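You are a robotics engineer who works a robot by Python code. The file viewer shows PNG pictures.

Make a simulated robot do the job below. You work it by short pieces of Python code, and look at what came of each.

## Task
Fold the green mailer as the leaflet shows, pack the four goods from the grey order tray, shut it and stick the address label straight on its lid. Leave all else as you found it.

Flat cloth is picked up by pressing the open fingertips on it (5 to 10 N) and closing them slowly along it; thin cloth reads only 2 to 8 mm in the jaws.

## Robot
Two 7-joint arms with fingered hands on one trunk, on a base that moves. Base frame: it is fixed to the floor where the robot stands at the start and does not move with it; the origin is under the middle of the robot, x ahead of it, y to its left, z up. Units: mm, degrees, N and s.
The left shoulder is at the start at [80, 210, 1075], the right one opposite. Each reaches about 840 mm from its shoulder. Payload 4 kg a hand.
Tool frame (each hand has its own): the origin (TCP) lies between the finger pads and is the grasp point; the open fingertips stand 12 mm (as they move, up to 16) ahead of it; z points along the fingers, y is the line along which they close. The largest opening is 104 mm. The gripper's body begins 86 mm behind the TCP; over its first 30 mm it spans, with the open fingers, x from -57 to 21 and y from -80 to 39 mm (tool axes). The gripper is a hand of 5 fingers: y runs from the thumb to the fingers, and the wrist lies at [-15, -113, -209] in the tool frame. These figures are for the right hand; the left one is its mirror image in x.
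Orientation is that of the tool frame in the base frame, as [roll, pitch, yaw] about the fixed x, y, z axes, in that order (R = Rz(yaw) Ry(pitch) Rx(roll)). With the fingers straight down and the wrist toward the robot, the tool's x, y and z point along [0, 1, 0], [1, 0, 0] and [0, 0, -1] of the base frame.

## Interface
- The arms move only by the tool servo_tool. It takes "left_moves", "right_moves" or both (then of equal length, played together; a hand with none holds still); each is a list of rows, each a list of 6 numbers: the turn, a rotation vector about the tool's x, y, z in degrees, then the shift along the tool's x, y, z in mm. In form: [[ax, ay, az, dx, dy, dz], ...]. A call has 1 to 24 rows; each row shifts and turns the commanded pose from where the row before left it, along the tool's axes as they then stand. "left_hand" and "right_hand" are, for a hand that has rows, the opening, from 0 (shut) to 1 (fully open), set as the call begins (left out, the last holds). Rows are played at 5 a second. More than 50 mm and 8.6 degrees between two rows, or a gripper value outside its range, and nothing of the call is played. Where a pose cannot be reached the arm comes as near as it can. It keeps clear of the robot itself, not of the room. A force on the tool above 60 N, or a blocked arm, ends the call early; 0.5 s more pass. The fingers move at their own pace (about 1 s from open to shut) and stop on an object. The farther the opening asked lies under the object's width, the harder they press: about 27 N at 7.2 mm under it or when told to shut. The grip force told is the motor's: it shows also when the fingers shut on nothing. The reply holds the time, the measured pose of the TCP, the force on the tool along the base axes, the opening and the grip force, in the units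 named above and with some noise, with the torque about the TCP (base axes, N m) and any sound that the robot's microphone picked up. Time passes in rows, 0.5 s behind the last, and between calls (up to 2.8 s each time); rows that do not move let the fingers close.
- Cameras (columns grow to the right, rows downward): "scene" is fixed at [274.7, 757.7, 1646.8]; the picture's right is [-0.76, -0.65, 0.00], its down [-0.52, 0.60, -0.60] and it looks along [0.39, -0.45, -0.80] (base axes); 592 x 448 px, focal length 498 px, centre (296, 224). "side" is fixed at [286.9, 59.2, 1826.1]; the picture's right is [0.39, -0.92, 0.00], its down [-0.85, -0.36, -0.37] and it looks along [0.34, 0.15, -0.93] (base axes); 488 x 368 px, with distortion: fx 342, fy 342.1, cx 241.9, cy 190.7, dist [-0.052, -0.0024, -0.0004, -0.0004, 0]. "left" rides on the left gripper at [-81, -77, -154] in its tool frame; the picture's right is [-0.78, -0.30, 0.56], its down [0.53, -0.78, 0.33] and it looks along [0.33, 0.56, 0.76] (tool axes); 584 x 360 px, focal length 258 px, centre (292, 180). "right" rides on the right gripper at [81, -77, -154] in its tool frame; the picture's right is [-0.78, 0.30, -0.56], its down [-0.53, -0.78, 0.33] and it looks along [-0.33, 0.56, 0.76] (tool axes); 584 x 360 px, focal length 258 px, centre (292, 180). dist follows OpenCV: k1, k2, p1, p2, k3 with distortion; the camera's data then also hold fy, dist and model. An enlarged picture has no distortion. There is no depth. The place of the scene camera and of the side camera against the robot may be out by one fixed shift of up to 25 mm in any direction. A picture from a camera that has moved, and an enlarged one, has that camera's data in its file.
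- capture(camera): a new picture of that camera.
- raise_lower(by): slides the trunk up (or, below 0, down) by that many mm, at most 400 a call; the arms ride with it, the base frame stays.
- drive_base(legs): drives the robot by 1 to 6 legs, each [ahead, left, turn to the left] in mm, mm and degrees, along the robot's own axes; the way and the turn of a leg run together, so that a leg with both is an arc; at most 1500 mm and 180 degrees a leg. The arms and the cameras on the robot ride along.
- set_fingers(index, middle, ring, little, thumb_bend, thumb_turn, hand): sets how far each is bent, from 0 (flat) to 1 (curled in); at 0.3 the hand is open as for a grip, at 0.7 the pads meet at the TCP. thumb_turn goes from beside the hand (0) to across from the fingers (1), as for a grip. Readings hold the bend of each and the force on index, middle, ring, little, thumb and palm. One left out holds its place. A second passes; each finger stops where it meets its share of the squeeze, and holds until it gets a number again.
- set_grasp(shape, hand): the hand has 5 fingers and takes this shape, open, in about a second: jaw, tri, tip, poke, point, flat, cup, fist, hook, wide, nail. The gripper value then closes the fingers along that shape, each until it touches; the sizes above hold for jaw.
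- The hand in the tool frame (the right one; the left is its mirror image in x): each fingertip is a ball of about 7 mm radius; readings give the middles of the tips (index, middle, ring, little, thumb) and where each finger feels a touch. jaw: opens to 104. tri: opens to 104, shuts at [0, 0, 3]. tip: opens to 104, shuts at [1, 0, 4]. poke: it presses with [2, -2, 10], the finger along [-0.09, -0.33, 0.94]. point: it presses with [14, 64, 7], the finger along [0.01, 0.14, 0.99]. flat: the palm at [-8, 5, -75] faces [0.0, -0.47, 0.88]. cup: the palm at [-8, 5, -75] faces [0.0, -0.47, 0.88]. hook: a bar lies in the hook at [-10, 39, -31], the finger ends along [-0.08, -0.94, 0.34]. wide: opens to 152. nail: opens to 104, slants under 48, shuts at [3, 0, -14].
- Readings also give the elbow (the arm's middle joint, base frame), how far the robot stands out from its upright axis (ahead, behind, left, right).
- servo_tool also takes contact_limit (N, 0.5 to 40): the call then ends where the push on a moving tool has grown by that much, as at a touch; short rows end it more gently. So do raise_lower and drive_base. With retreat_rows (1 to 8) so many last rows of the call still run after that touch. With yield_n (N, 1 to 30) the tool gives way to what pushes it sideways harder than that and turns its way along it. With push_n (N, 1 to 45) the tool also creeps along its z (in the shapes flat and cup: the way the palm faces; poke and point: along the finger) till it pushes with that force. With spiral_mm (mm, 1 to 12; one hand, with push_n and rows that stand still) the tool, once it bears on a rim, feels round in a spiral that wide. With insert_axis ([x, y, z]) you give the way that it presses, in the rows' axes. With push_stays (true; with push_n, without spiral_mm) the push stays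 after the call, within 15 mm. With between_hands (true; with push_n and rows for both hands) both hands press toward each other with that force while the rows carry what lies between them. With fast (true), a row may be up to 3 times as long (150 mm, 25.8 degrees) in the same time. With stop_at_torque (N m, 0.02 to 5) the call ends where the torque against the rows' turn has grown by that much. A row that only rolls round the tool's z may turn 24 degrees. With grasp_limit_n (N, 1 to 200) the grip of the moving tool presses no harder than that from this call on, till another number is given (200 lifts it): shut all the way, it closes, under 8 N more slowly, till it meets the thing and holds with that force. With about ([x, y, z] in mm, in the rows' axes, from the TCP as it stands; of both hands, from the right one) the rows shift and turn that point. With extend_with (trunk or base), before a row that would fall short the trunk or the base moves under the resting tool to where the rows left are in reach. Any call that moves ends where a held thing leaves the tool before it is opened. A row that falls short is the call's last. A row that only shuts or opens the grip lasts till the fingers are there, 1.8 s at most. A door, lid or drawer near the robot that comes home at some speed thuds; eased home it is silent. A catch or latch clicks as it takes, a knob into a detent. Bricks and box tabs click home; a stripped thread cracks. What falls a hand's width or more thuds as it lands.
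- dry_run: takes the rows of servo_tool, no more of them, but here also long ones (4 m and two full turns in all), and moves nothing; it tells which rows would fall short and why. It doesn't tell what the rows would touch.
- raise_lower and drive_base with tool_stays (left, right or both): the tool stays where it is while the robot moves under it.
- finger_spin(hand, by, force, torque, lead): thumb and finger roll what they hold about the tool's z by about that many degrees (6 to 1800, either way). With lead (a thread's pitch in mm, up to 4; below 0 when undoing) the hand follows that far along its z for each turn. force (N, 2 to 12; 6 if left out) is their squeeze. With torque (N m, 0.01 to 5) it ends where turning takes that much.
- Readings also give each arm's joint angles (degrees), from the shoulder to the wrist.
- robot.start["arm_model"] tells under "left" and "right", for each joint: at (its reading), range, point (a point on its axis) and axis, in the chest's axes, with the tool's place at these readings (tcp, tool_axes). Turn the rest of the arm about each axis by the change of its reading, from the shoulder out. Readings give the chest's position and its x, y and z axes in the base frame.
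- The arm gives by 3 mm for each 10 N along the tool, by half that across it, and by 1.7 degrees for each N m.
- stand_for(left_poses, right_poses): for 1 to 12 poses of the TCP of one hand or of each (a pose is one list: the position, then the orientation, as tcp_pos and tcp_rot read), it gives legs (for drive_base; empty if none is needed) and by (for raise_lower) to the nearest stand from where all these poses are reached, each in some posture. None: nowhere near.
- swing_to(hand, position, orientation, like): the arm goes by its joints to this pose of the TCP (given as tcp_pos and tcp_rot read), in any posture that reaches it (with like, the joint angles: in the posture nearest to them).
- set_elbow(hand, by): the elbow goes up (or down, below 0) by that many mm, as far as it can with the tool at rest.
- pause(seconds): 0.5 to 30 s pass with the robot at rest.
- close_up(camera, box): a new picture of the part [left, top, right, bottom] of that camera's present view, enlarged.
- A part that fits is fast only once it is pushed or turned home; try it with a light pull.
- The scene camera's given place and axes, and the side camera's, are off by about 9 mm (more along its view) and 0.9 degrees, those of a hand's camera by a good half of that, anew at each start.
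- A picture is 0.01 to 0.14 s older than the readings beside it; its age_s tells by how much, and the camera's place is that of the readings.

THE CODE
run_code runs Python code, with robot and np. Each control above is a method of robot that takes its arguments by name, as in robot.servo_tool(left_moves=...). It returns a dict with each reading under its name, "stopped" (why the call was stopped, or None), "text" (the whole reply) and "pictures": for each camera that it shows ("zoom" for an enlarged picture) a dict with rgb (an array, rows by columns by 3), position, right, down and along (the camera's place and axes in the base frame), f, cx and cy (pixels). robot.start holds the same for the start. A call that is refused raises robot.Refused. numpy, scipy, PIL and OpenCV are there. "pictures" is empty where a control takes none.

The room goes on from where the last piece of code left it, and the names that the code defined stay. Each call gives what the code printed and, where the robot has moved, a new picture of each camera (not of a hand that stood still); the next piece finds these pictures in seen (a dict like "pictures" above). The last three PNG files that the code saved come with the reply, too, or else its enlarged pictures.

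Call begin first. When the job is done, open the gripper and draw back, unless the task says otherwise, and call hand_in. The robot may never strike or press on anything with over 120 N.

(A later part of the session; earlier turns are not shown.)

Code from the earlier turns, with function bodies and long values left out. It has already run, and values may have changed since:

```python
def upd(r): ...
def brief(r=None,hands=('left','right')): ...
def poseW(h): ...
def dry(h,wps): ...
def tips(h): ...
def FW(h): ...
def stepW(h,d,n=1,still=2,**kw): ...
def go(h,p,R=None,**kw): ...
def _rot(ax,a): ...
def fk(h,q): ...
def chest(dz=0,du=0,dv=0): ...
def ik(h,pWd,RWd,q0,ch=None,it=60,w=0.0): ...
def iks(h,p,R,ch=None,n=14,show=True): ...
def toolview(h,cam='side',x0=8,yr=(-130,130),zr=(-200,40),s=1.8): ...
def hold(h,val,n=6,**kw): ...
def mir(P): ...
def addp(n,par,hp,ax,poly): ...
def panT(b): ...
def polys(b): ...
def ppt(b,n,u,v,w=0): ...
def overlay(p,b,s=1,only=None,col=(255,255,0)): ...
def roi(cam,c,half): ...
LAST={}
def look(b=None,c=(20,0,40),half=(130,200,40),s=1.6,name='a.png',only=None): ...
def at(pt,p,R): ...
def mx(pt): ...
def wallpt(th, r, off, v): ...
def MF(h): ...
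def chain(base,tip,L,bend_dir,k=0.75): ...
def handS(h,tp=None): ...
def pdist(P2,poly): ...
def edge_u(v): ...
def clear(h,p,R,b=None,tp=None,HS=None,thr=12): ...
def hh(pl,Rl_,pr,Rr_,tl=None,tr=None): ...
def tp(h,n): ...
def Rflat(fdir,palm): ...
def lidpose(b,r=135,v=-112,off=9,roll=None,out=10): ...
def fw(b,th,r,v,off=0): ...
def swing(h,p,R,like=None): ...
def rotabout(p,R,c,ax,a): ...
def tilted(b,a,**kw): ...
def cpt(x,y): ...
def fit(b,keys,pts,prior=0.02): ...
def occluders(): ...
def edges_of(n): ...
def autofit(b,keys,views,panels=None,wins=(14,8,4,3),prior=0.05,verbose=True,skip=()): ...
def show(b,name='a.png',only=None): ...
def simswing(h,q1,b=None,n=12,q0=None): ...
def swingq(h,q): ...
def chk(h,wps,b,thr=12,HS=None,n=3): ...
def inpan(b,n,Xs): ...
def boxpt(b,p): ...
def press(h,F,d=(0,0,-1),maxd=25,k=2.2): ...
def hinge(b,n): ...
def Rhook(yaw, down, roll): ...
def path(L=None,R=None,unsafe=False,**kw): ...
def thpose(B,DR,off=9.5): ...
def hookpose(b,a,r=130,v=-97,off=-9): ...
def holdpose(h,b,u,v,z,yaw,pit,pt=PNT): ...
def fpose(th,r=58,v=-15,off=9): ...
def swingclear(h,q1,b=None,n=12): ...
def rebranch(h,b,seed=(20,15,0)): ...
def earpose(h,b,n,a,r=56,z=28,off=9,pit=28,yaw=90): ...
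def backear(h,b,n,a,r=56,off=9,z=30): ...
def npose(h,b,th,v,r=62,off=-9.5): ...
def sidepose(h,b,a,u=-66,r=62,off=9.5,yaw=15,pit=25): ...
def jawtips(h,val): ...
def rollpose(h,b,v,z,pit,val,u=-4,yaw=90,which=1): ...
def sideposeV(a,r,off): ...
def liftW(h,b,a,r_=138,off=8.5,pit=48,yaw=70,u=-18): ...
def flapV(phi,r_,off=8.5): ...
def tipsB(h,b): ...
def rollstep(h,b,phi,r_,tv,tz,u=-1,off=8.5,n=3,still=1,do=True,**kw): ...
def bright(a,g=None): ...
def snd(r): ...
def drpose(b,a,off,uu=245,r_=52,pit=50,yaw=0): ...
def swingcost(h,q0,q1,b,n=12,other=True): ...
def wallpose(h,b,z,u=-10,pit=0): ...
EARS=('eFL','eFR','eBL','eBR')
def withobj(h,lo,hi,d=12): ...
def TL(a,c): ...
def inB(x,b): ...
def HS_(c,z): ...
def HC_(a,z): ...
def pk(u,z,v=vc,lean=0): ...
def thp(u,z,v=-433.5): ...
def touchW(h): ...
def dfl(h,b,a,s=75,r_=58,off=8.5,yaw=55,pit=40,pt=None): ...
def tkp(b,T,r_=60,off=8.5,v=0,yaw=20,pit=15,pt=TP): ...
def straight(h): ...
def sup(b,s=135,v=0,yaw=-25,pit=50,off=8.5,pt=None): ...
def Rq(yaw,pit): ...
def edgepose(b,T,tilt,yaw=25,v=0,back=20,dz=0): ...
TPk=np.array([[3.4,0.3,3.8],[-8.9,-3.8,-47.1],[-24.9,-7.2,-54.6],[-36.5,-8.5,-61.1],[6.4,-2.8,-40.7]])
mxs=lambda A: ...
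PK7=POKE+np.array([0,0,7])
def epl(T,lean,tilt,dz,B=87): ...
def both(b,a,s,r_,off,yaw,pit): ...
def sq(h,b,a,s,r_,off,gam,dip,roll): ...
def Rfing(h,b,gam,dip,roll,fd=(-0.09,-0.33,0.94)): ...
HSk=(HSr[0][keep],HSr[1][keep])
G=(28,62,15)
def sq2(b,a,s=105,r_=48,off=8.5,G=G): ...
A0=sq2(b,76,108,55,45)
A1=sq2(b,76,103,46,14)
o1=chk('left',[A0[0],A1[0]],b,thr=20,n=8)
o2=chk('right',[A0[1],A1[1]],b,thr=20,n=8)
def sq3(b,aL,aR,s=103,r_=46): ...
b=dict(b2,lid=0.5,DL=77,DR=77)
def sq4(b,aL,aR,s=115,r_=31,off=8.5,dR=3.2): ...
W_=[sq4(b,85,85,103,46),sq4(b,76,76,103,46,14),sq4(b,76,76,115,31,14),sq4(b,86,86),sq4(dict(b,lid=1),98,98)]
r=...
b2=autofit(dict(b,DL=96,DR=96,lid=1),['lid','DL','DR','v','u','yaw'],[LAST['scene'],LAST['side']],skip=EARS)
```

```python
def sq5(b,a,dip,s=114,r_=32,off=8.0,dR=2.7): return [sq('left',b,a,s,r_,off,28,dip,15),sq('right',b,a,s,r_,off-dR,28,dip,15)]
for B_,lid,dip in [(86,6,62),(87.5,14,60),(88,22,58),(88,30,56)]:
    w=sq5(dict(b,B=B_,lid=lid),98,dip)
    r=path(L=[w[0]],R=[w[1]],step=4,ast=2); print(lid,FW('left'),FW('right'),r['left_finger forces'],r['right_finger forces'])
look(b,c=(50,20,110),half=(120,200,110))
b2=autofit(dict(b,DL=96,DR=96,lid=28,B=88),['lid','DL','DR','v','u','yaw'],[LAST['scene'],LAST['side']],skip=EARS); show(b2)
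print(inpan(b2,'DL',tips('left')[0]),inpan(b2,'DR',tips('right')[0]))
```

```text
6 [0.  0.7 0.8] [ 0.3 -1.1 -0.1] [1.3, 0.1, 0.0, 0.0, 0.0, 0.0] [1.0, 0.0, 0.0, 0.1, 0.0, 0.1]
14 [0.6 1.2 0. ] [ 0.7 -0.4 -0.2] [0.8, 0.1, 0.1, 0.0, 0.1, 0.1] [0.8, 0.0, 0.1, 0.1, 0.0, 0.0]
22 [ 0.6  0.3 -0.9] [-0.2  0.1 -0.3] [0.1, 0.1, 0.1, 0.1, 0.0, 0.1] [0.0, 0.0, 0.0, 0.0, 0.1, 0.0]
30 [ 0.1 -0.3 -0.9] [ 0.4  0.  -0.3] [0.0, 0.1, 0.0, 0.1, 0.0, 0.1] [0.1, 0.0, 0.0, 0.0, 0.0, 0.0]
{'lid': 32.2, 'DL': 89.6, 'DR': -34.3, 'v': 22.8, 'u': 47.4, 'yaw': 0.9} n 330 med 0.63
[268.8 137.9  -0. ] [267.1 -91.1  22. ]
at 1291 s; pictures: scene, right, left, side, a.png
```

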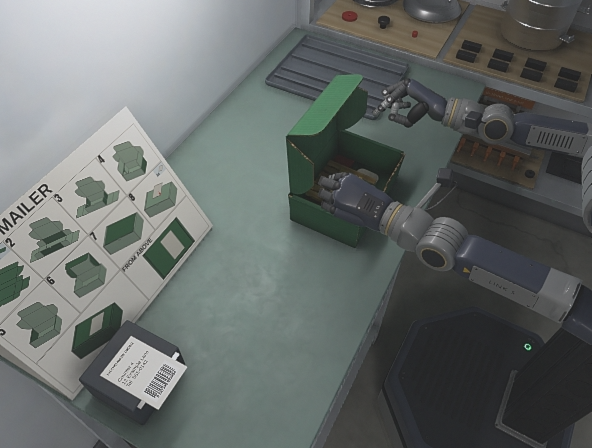

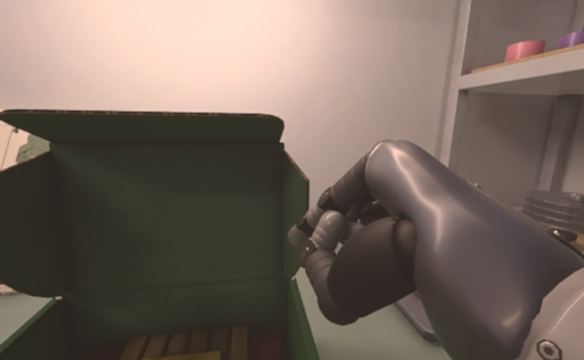

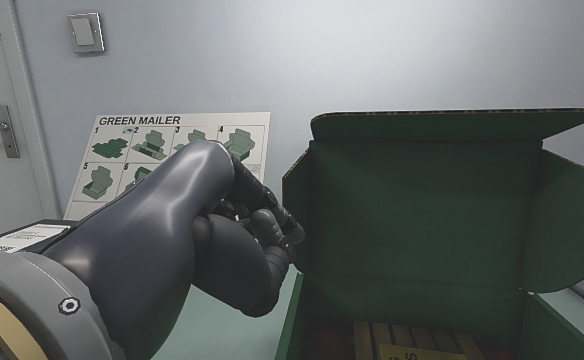

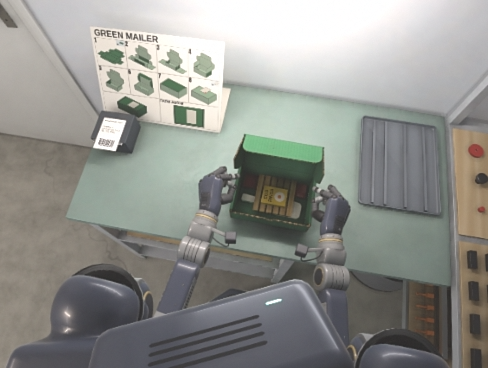

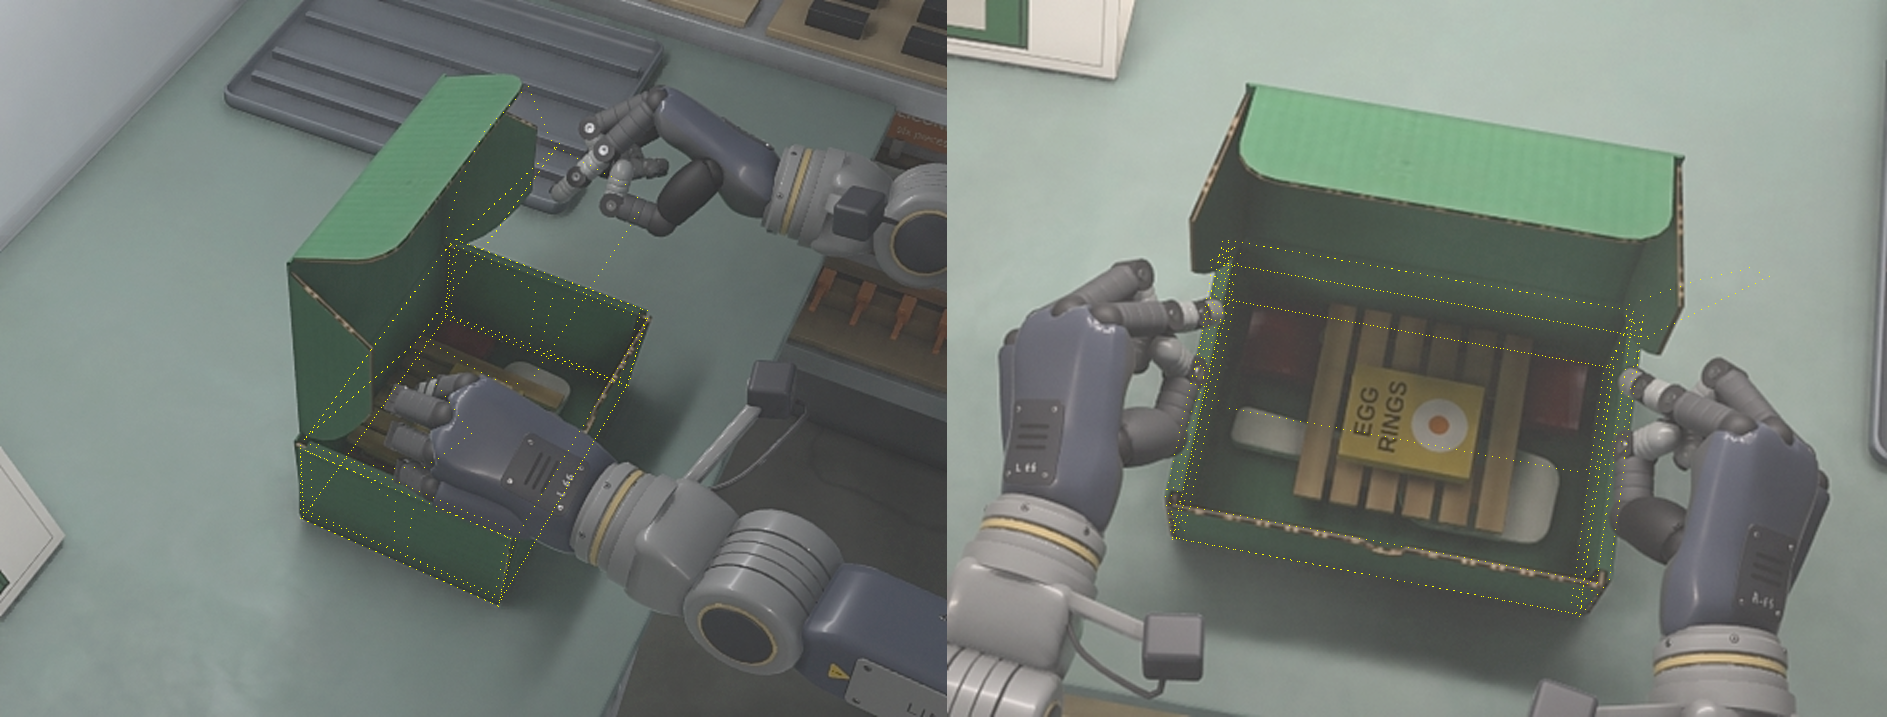

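```python
b=autofit(dict(b,lid=2,DL=77,DR=77),['lid','DL','DR','v','u','yaw','T'],[LAST['scene'],LAST['side']],skip=EARS)
HSL=handS('left',mxs(TPk)); kp=~np.isin(HSL[1],['idx3']); HSLk=(HSL[0][kp],HSL[1][kp])
hr=holdpose('right',b,0,-12,38,60,25,PK7); print(clear('right',*hr,dict(b,DL=122),thr=30))
for gam,dip,roll in [(45,62,0),(45,40,0),(55,50,0),(55,30,-10),(65,45,0)]:
    out=[]
    for a in (76,100,125):
        bb=dict(b,DL=a); w=sq('left',bb,a,85,50,9,gam,dip,roll); c=clear('left',*w,bb,HS=HSLk,thr=40); m=min(c.items(),key=lambda kv:kv[1][0]); out.append((m[0],*m[1],hh(*w,*hr)[0]))
    print(gam,dip,roll,out)
```

```text
{'lid': 2.1, 'DL': 76.5, 'DR': 76.5, 'v': 22.3, 'u': 47.4, 'yaw': 1.0, 'T': 71.1} n 597 med 0.53
{'DR': (16.8, 'palm')}
45 62 0 [('DL', 8.7, 'idx2', np.float64(136.2)), ('DL', 11.8, 'idx2', np.float64(115.8)), ('DL', 12.7, 'idx2', np.float64(97.2))]
45 40 0 [('DL', 7.8, 'idx2', np.float64(135.9)), ('DL', 12.4, 'idx2', np.float64(115.7)), ('DL', 14.7, 'idx2', np.float64(97.0))]
55 50 0 [('DL', 10.5, 'idx2', np.float64(136.2)), ('DL', 13.9, 'idx2', np.float64(115.8)), ('DL', 14.8, 'idx2', np.float64(97.2))]
55 30 -10 [('table', -19.4, 'wrist', np.float64(136.4)), ('table', -19.1, 'wrist', np.float64(116.3)), ('table', -19.5, 'wrist', np.float64(97.4))]
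65 45 0 [('table', 8.7, 'wrist', np.float64(136.2)), ('table', 9.0, 'wrist', np.float64(115.9)), ('table', 8.7, 'wrist', np.float64(97.2))]
at 1291 s; pictures: none, as the robot has not moved
```

```python
GP=(50,55,0)
pl,Rl=poseW('left'); pr,Rr=poseW('right')
wL=[(pl+[-5,45,0],Rl),sq('left',b,76,85,50,40,*GP),sq('left',b,76,85,50,14,*GP)]
wR=[(pr+[-35,0,5],Rr),holdpose('right',b,-35,-50,125,50,30,PK7),holdpose('right',b,-12,-14,90,58,26,PK7),holdpose('right',b,0,-12,44,60,25,PK7)]
o1=chk('left',wL,b,thr=15,n=8); o2=chk('right',wR,b,thr=20,n=8)
if o1 and o2:
    r=path(L=wL,step=15); r=path(R=wR,step=15); brief(r)
    r=stepW('right',(0,0,-4),n=2); press('right',11)
look(b,c=(50,20,110),half=(120,200,110))
```

```text
left every row is in reach | {'DL': (5.1, 'idx3', [89.0, 159.0, 163.0])}
right every row is in reach | {'DR': (17.0, 'palm', [49.0, 7.0, 53.0])}
L W [ 87.8 160.3 162.5] rot [109.8  42.4  62.4] F [-0.5  0.6 -0.3] w 0.0 ff [0.1, 0.0, 0.0, 0.0, 0.0, 0.0] j [-82, -24, 67, 83, -8, 32, 74]
R W [49.4  5.4 51.9] rot [155.3   0.1 161.9] F [0.9 0.3 0.6] w 0.0 ff [0.0, 0.0, 0.0, 0.0, 0.1, 0.1] j [-47, 13, 53, 84, 49, -71, -77]
press right moved 12.1 F [-1.3 -0.9  9.9] ff [10.5, 0.1, 0.0, 0.1, 0.0, 0.0]
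at 1305 s; pictures: scene, right, left, side, a.png
```

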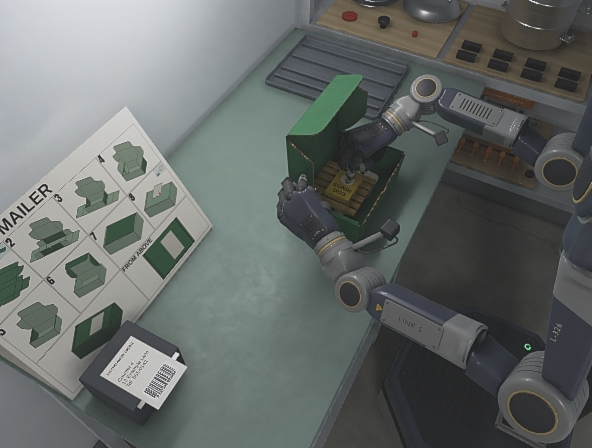

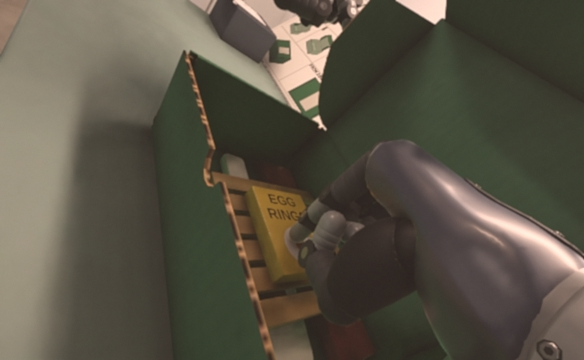

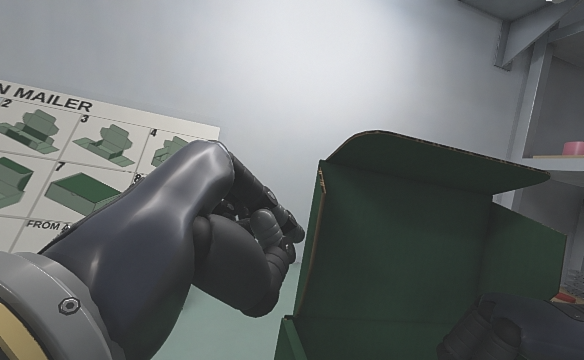

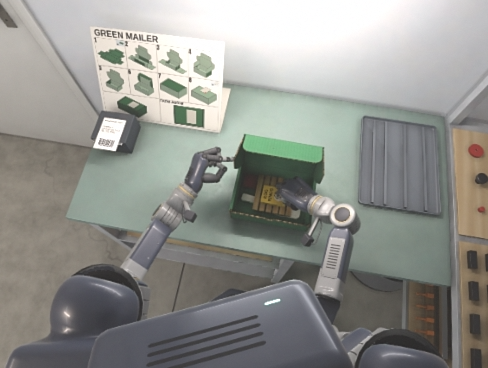

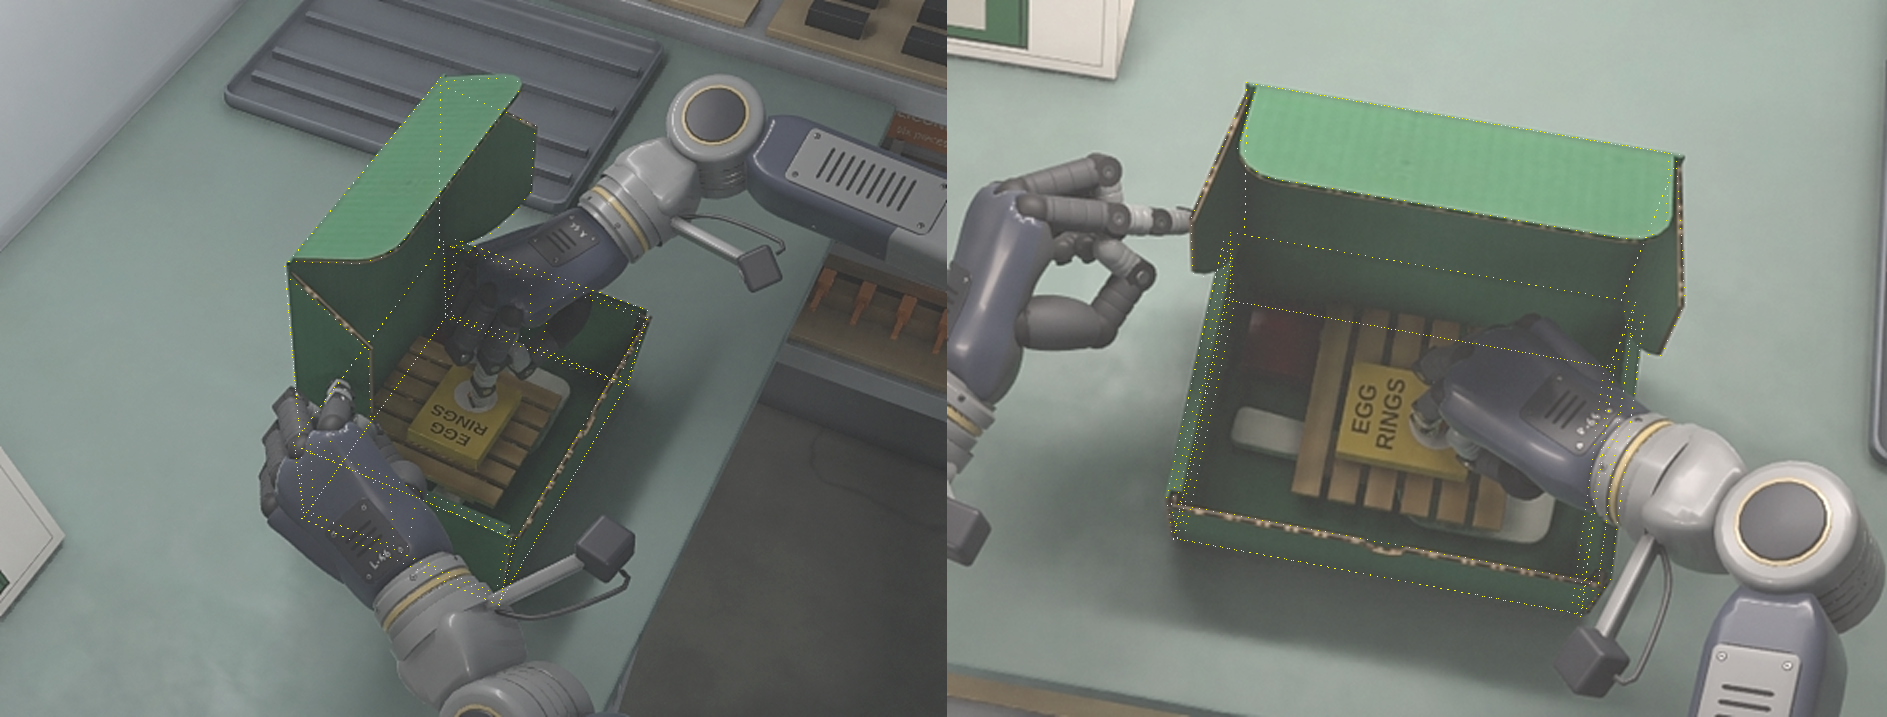

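```python
wL=[sq('left',dict(b,lid=l),a,82,46,9,*GP) for a,l in [(80,2),(92,2),(102,1),(112,-1),(121,-3)]]
print(dry('left',wL)[:100])
r=path(L=wL,step=4); brief(r)
look(b,c=(50,20,110),half=(120,200,110))
b2=autofit(dict(b,DL=118,lid=-2),['lid','DL','v','u','yaw'],[LAST['scene'],LAST['side']],skip=EARS); show(b2,'b.png')
print(inpan(b2,'DL',tips('left')[0]))
r=path(L=[sq('left',dict(b,lid=0),100,82,46,9,*GP),sq('left',b,80,82,48,14,*GP)],step=6); r=upd(robot.pause(seconds=1))
look(b,c=(50,20,110),half=(120,200,110))
b2=autofit(dict(b2,DL=92,lid=0),['lid','DL','v','u','yaw'],[LAST['scene'],LAST['side']],skip=EARS); show(b2)
```

```text
every row is in reach
left fingertips at the last pose, as now bent (base frame): [[683.0, 223.0, 94
L W [ 96.2 119.2 162.9] rot [109.6  42.1  61.8] F [-0.5  2.2 -1.1] w 0.0 ff [1.9, 0.1, 0.0, 0.0, 0.0, 0.1] j [-86, -18, 70, 82, -10, 30, 71]
R W [48.5  8.3 43.8] rot [154.7  -0.1 161.8] F [-2.   1.4 12.2] w 0.0 ff [12.2, 0.0, 0.0, 0.0, 0.0, 0.1] j [-47, 13, 53, 82, 50, -69, -79]
{'lid': -1.0, 'DL': 120.5, 'v': 21.9, 'u': 47.4, 'yaw': 1.0} n 435 med 0.45
[232.8 153.6 -11.2]
{'lid': -1.8, 'DL': 83.3, 'v': 21.7, 'u': 47.4, 'yaw': 1.0} n 486 med 0.52
at 1313 s; pictures: scene, left, side, b.png, a.png
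```

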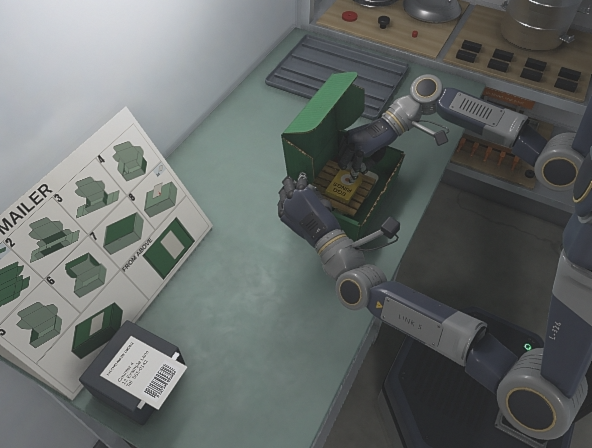

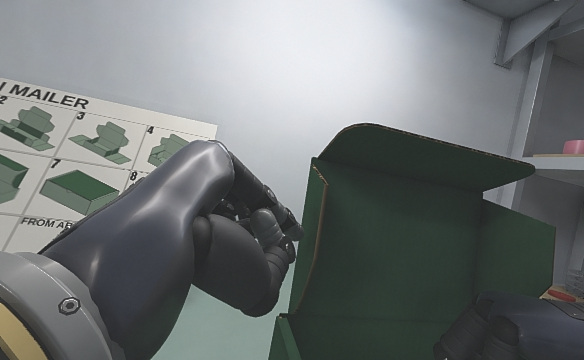

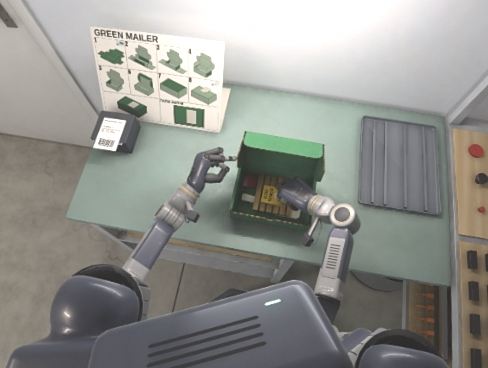

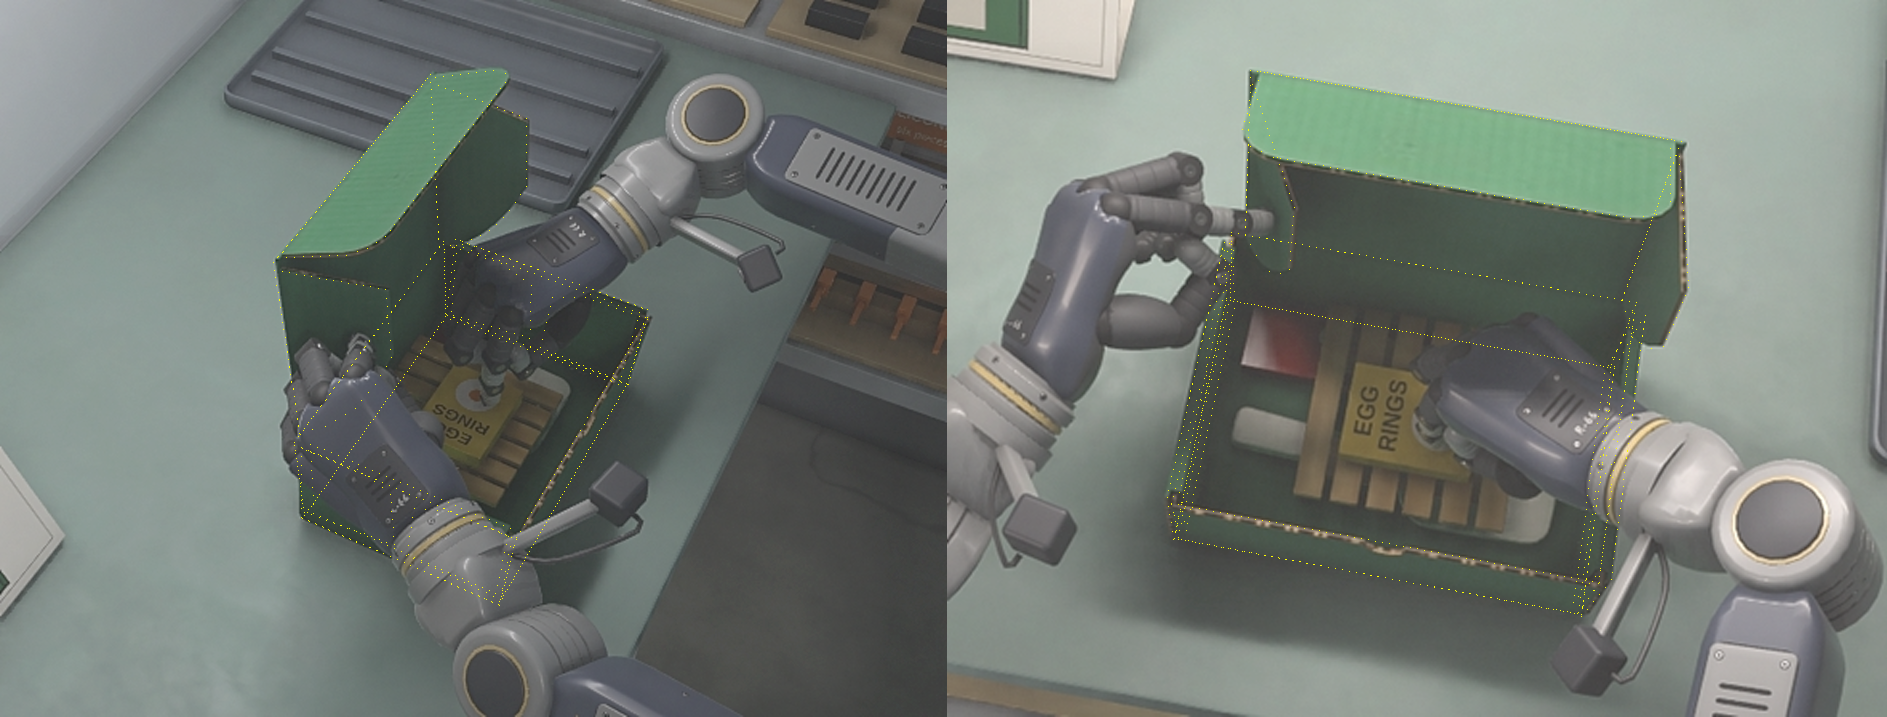

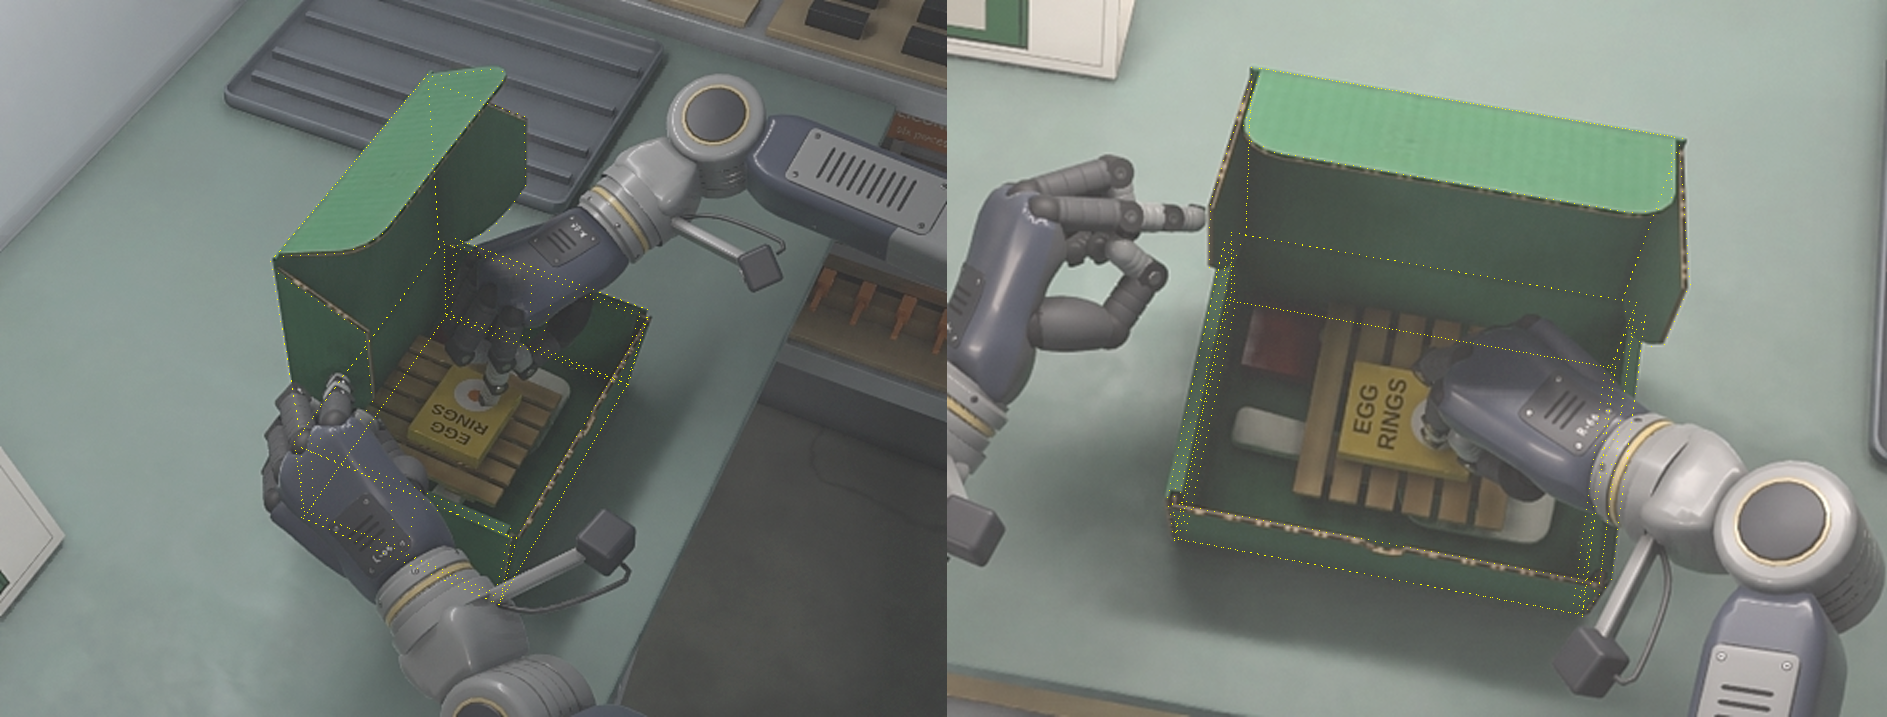

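```python
b=dict(b2)
wL=[sq('left',dict(b,lid=l),a,80,46,9,*GP) for a,l in [(90,-1.5),(105,-1.5),(118,-2),(127,-4),(135.5,-6)]]
print(dry('left',wL)[:100]); print(clear('left',*wL[-1],dict(b,DL=135,lid=-6),HS=HSLk,thr=20),hh(*wL[-1],*poseW('right')))
r=path(L=wL,step=4); brief(r)
look(b,c=(50,20,110),half=(120,200,110))
b2=autofit(dict(b,DL=134,lid=-5),['lid','DL','v','u','yaw'],[LAST['scene'],LAST['side']],skip=EARS); show(b2,'b.png')
print(inpan(b2,'DL',tips('left')[0]))
r=path(L=[sq('left',dict(b,lid=-3),110,82,46,9,*GP),sq('left',b,84,82,48,16,*GP)],step=6); r=upd(robot.pause(seconds=1))
look(b,c=(50,20,110),half=(120,200,110))
b2=autofit(dict(b2,DL=92,lid=-3),['lid','DL','v','u','yaw'],[LAST['scene'],LAST['side']],skip=EARS); show(b2)
```

```text
every row is in reach
left fingertips at the last pose, as now bent (base frame): [[697.0, 215.0, 94
{'DL': (14.0, 'idx2')} (np.float64(100.5), 'th2', 'idx1')
L W [107.4 109.1 160.6] rot [110.1  42.   62.8] F [-2.   3.1  1.2] w 0.0 ff [2.8, 0.0, 0.1, 0.1, 0.1, 0.1] j [-92, -15, 75, 81, -13, 28, 71]
R W [50.7  6.9 40.5] rot [154.7   0.1 161.7] F [-0.3 -0.7  7.5] w 0.0 ff [8.4, 0.1, 0.1, 0.0, 0.0, 0.0] j [-47, 13, 53, 82, 50, -69, -79]
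{'lid': -6.0, 'DL': 136.5, 'v': 22.1, 'u': 47.5, 'yaw': 1.0} n 428 med 0.5
[231.1 150.9 -11.9]
{'lid': -1.9, 'DL': 94.6, 'v': 22.2, 'u': 47.4, 'yaw': 1.0} n 492 med 0.53
at 1320 s; pictures: scene, left, side, b.png, a.png
```

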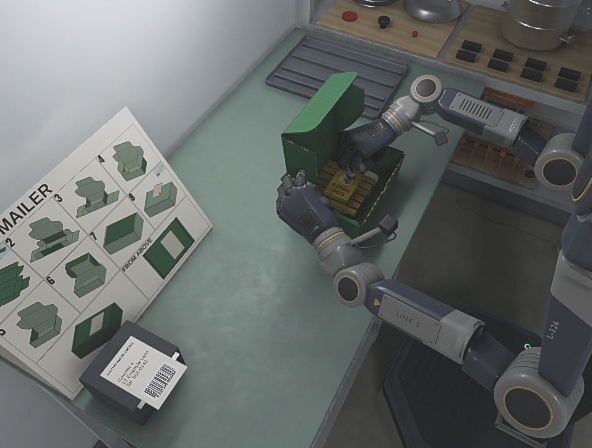

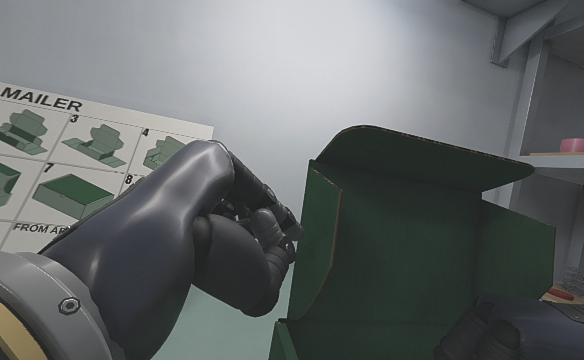

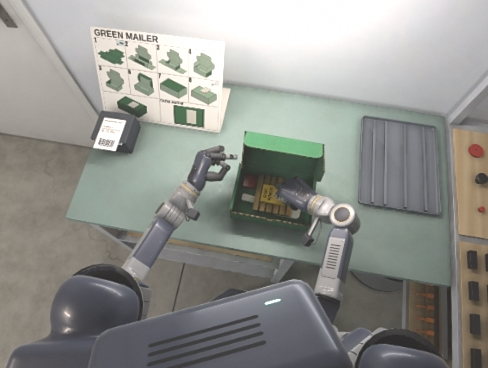

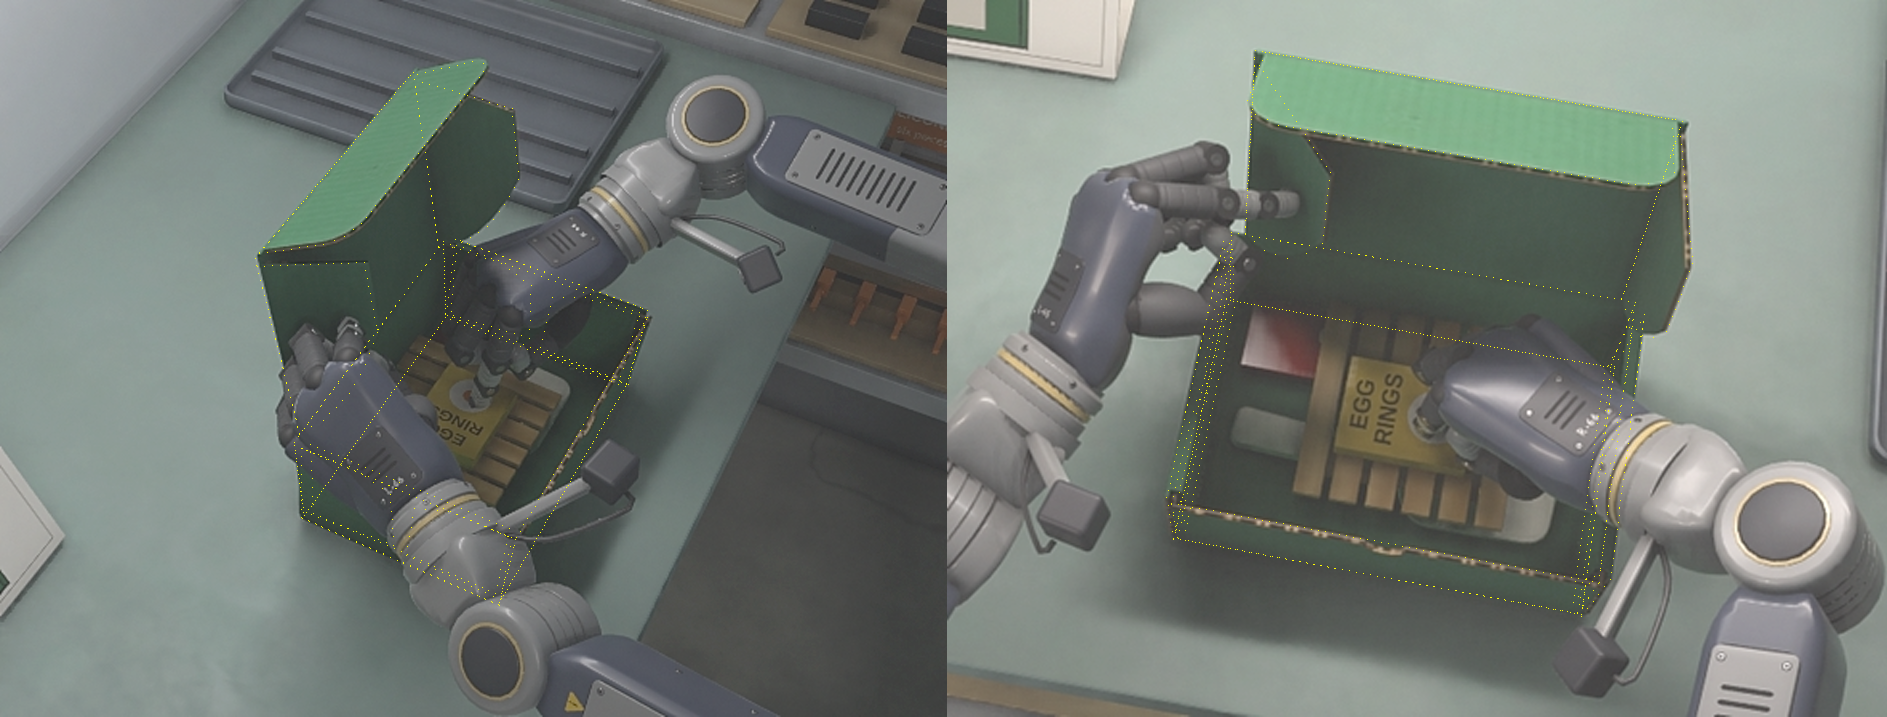

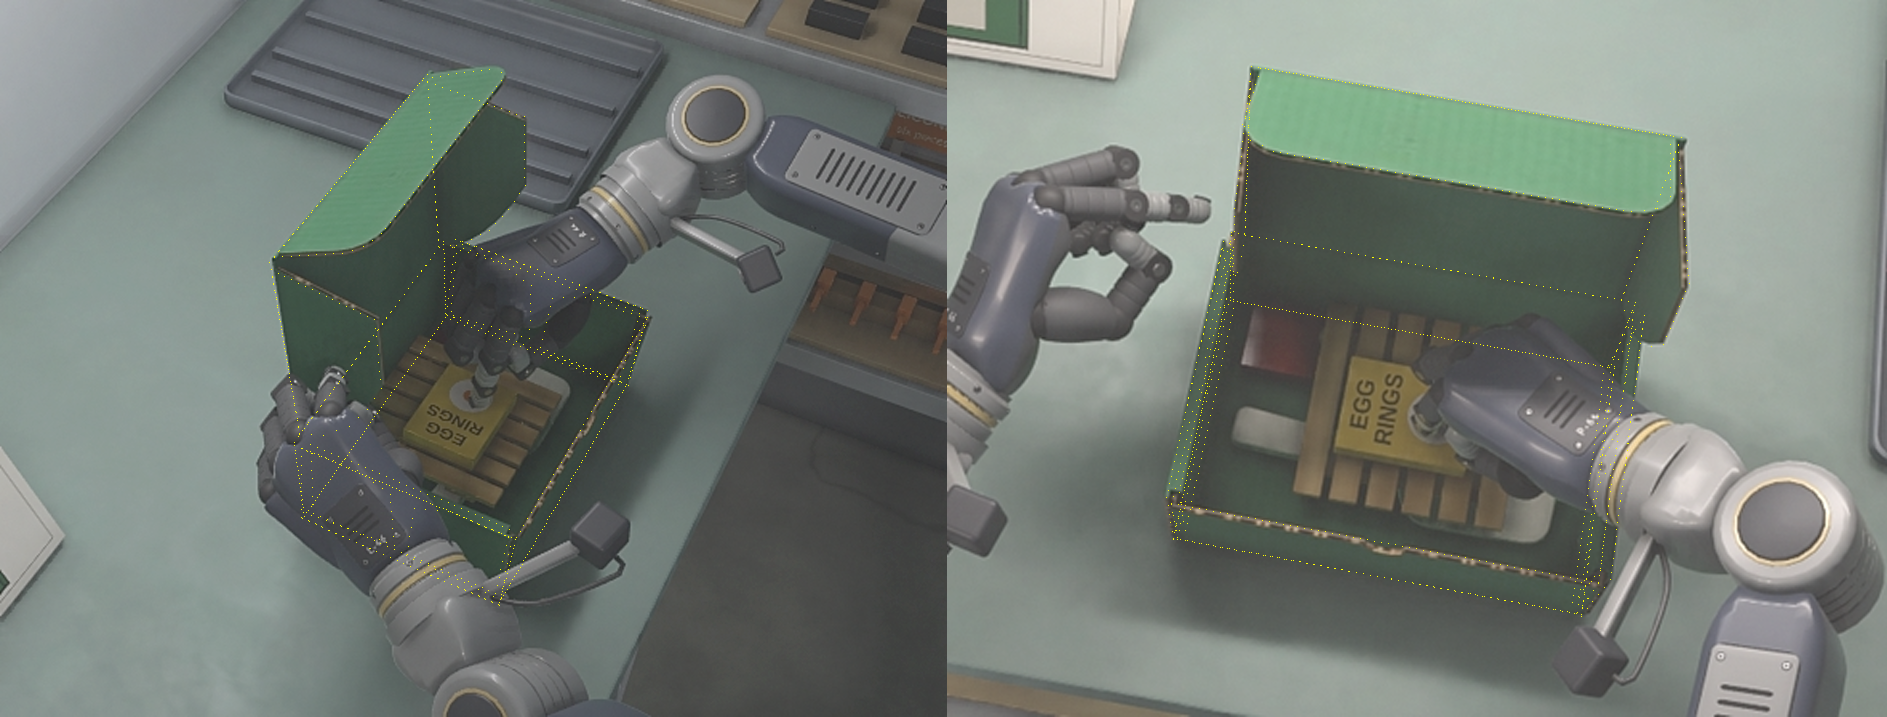

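```python
b=dict(b2)
pl,Rl=poseW('left')
wR=[holdpose('right',b,0,-12,50,60,25,PK7),holdpose('right',b,-18,-14,92,58,26,PK7),holdpose('right',b,-45,-90,135,50,32,PK7),sq('right',b,76,85,70,55,*GP),sq('right',b,76,82,48,16,*GP)]
wL=[(pl+[-30,25,0],Rl),holdpose('left',b,-40,80,135,-52,30,PK7),holdpose('left',b,-12,12,92,-58,26,PK7),holdpose('left',b,0,6,44,-60,25,PK7)]
o2=chk('right',wR,b,thr=15,n=8); o1=chk('left',wL,b,thr=20,n=8)
if o1 and o2:
    r=path(R=wR,step=15); r=path(L=wL,step=15); brief(r)
    r=stepW('left',(0,0,-4),n=2); press('left',12)
look(b,c=(50,20,110),half=(120,200,110))
```

```text
right every row is in reach | {'DR': (6.9, 'idx3', [102.0, -114.0, 163.0])}
left every row is in reach | {'DL': (10.8, 'palm', [49.0, 32.0, 53.0])}
L W [47.5 31.1 56. ] rot [155.1  -0.1  41.9] F [ 0.9  0.2 -0.2] w 0.0 ff [0.0, 0.0, 0.0, 0.0, 0.0, 0.0] j [-34, 9, 33, 86, -128, 64, 109]
R W [ 102.3 -118.5  159.1] rot [110.5 -42.1 141. ] F [-0.2 -0.1 -0.1] w 0.0 ff [0.0, 0.1, 0.0, 0.0, 0.0, 0.0] j [-39, 0, 55, 79, 116, -50, -72]
press left moved 16.1 F [-1.9  0.4 11.1] ff [11.0, 0.1, 0.0, 0.0, 0.0, 0.0]
at 1339 s; pictures: scene, right, left, side, a.png
```

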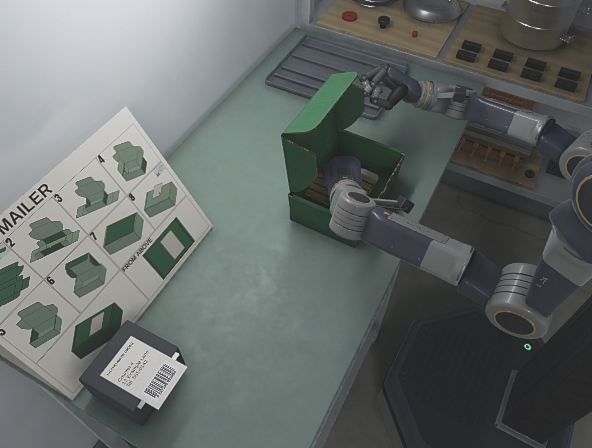

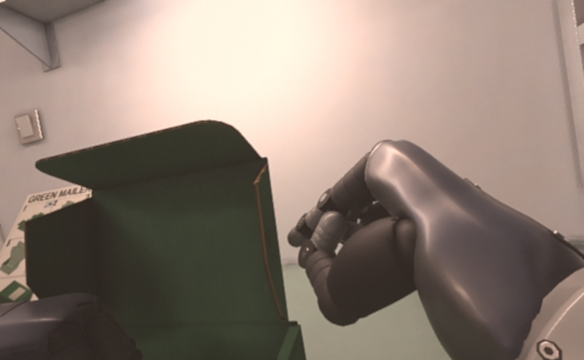

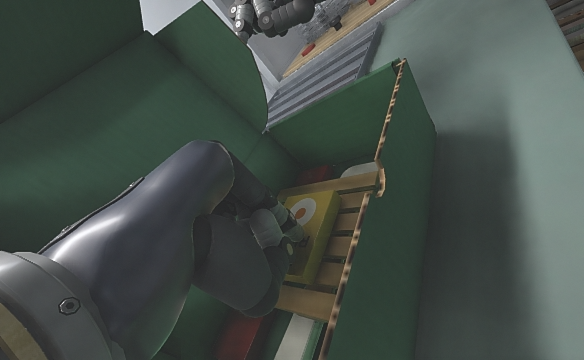

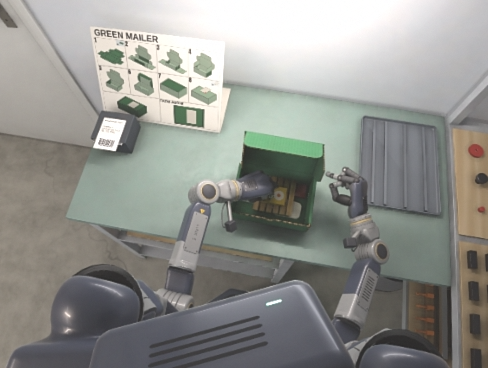

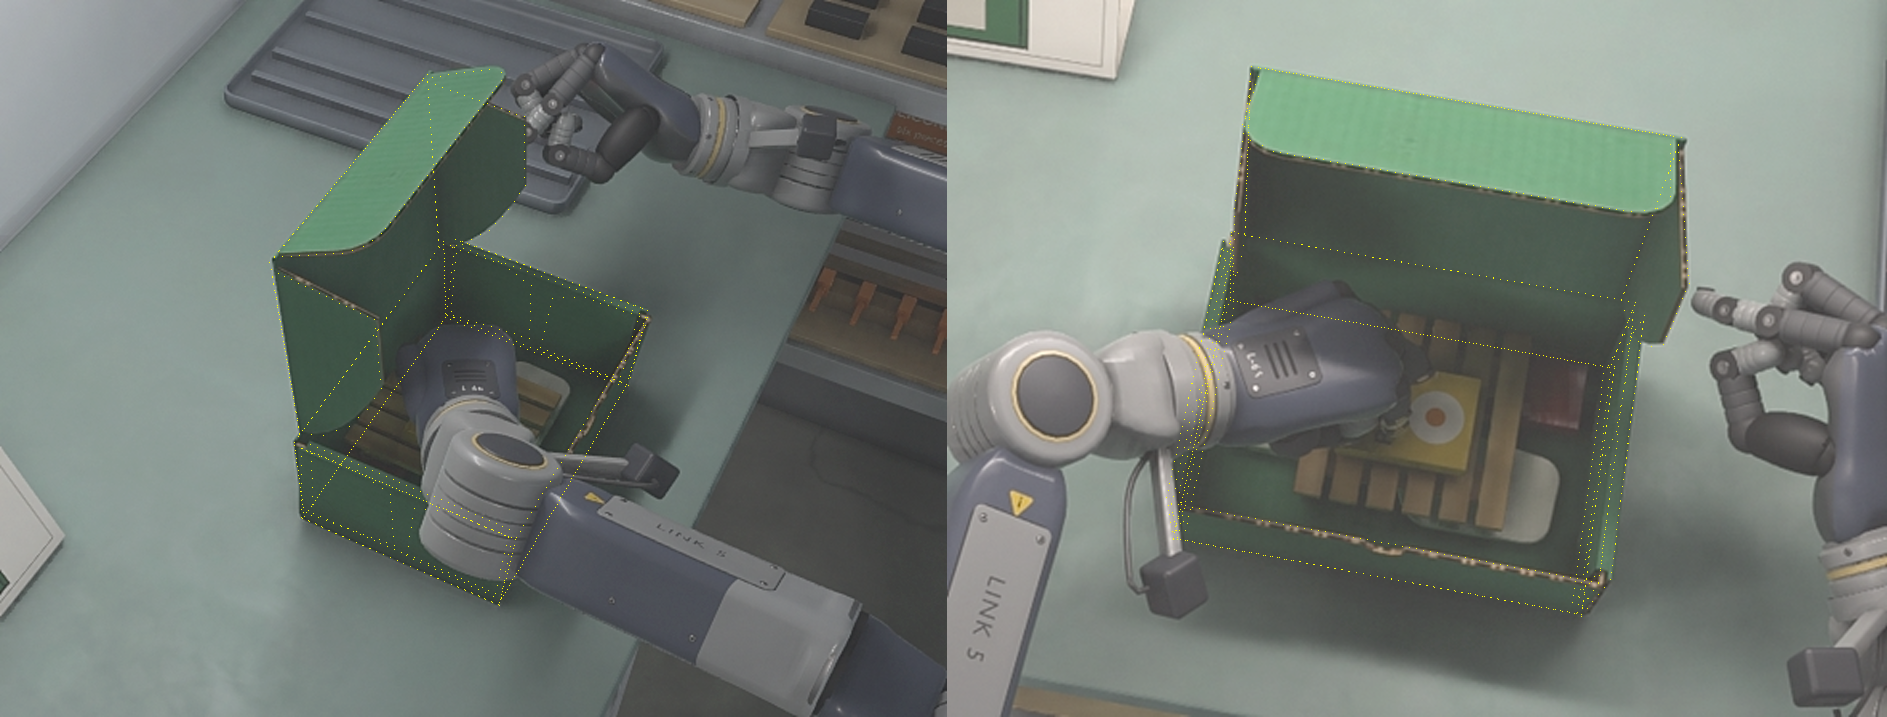

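```python
wR=[sq('right',dict(b,lid=l),a,80,46,o,*GP) for a,l,o in [(80,-1,9),(92,-1,8),(105,-1.5,7.5),(118,-2,7),(127,-4,7),(135,-6,7)]]
print(dry('right',wR)[:100]); print(hh(*poseW('left'),*wR[-1]))
r=path(R=wR,step=4); brief(r)
look(b,c=(50,20,110),half=(120,200,110))
b2=autofit(dict(b,DR=134,lid=-5),['lid','DR','v','u','yaw'],[LAST['scene'],LAST['side']],skip=EARS); show(b2,'b.png')
print(inpan(b2,'DR',tips('right')[0]))
r=path(R=[sq('right',dict(b,lid=-3),110,82,46,9,*GP),sq('right',b,84,82,48,16,*GP)],step=6); r=upd(robot.pause(seconds=1))
look(b,c=(50,20,110),half=(120,200,110))
b2=autofit(dict(b2,DR=92,lid=-3),['lid','DL','DR','v','u','yaw'],[LAST['scene'],LAST['side']],skip=EARS); show(b2)
```

```text
every row is in reach
right fingertips at the last pose, as now bent (base frame): [[728.0, 62.0, 94
(np.float64(93.1), 'idx1', 'th2')
L W [48.6 31.6 42.5] rot [154.5  -0.1  41.9] F [-3.   1.1 10.6] w 0.0 ff [11.7, 0.0, 0.0, 0.0, 0.0, 0.1] j [-33, 9, 33, 83, -126, 62, 106]
R W [110.8 -57.2 161.9] rot [109.7 -42.1 141.5] F [-0.7 -1.3  0.7] w 0.0 ff [2.3, 0.0, 0.0, 0.0, 0.0, 0.0] j [-43, 0, 47, 79, 125, -40, -81]
{'lid': -5.5, 'DR': 135.2, 'v': 21.9, 'u': 47.9, 'yaw': 1.0} n 527 med 0.56
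[ 230.  -156.9   -7.3]
{'lid': -1.6, 'DL': 94.5, 'DR': 91.2, 'v': 21.9, 'u': 47.6, 'yaw': 1.1} n 545 med 0.56
at 1347 s; pictures: scene, right, side, b.png, a.png
```

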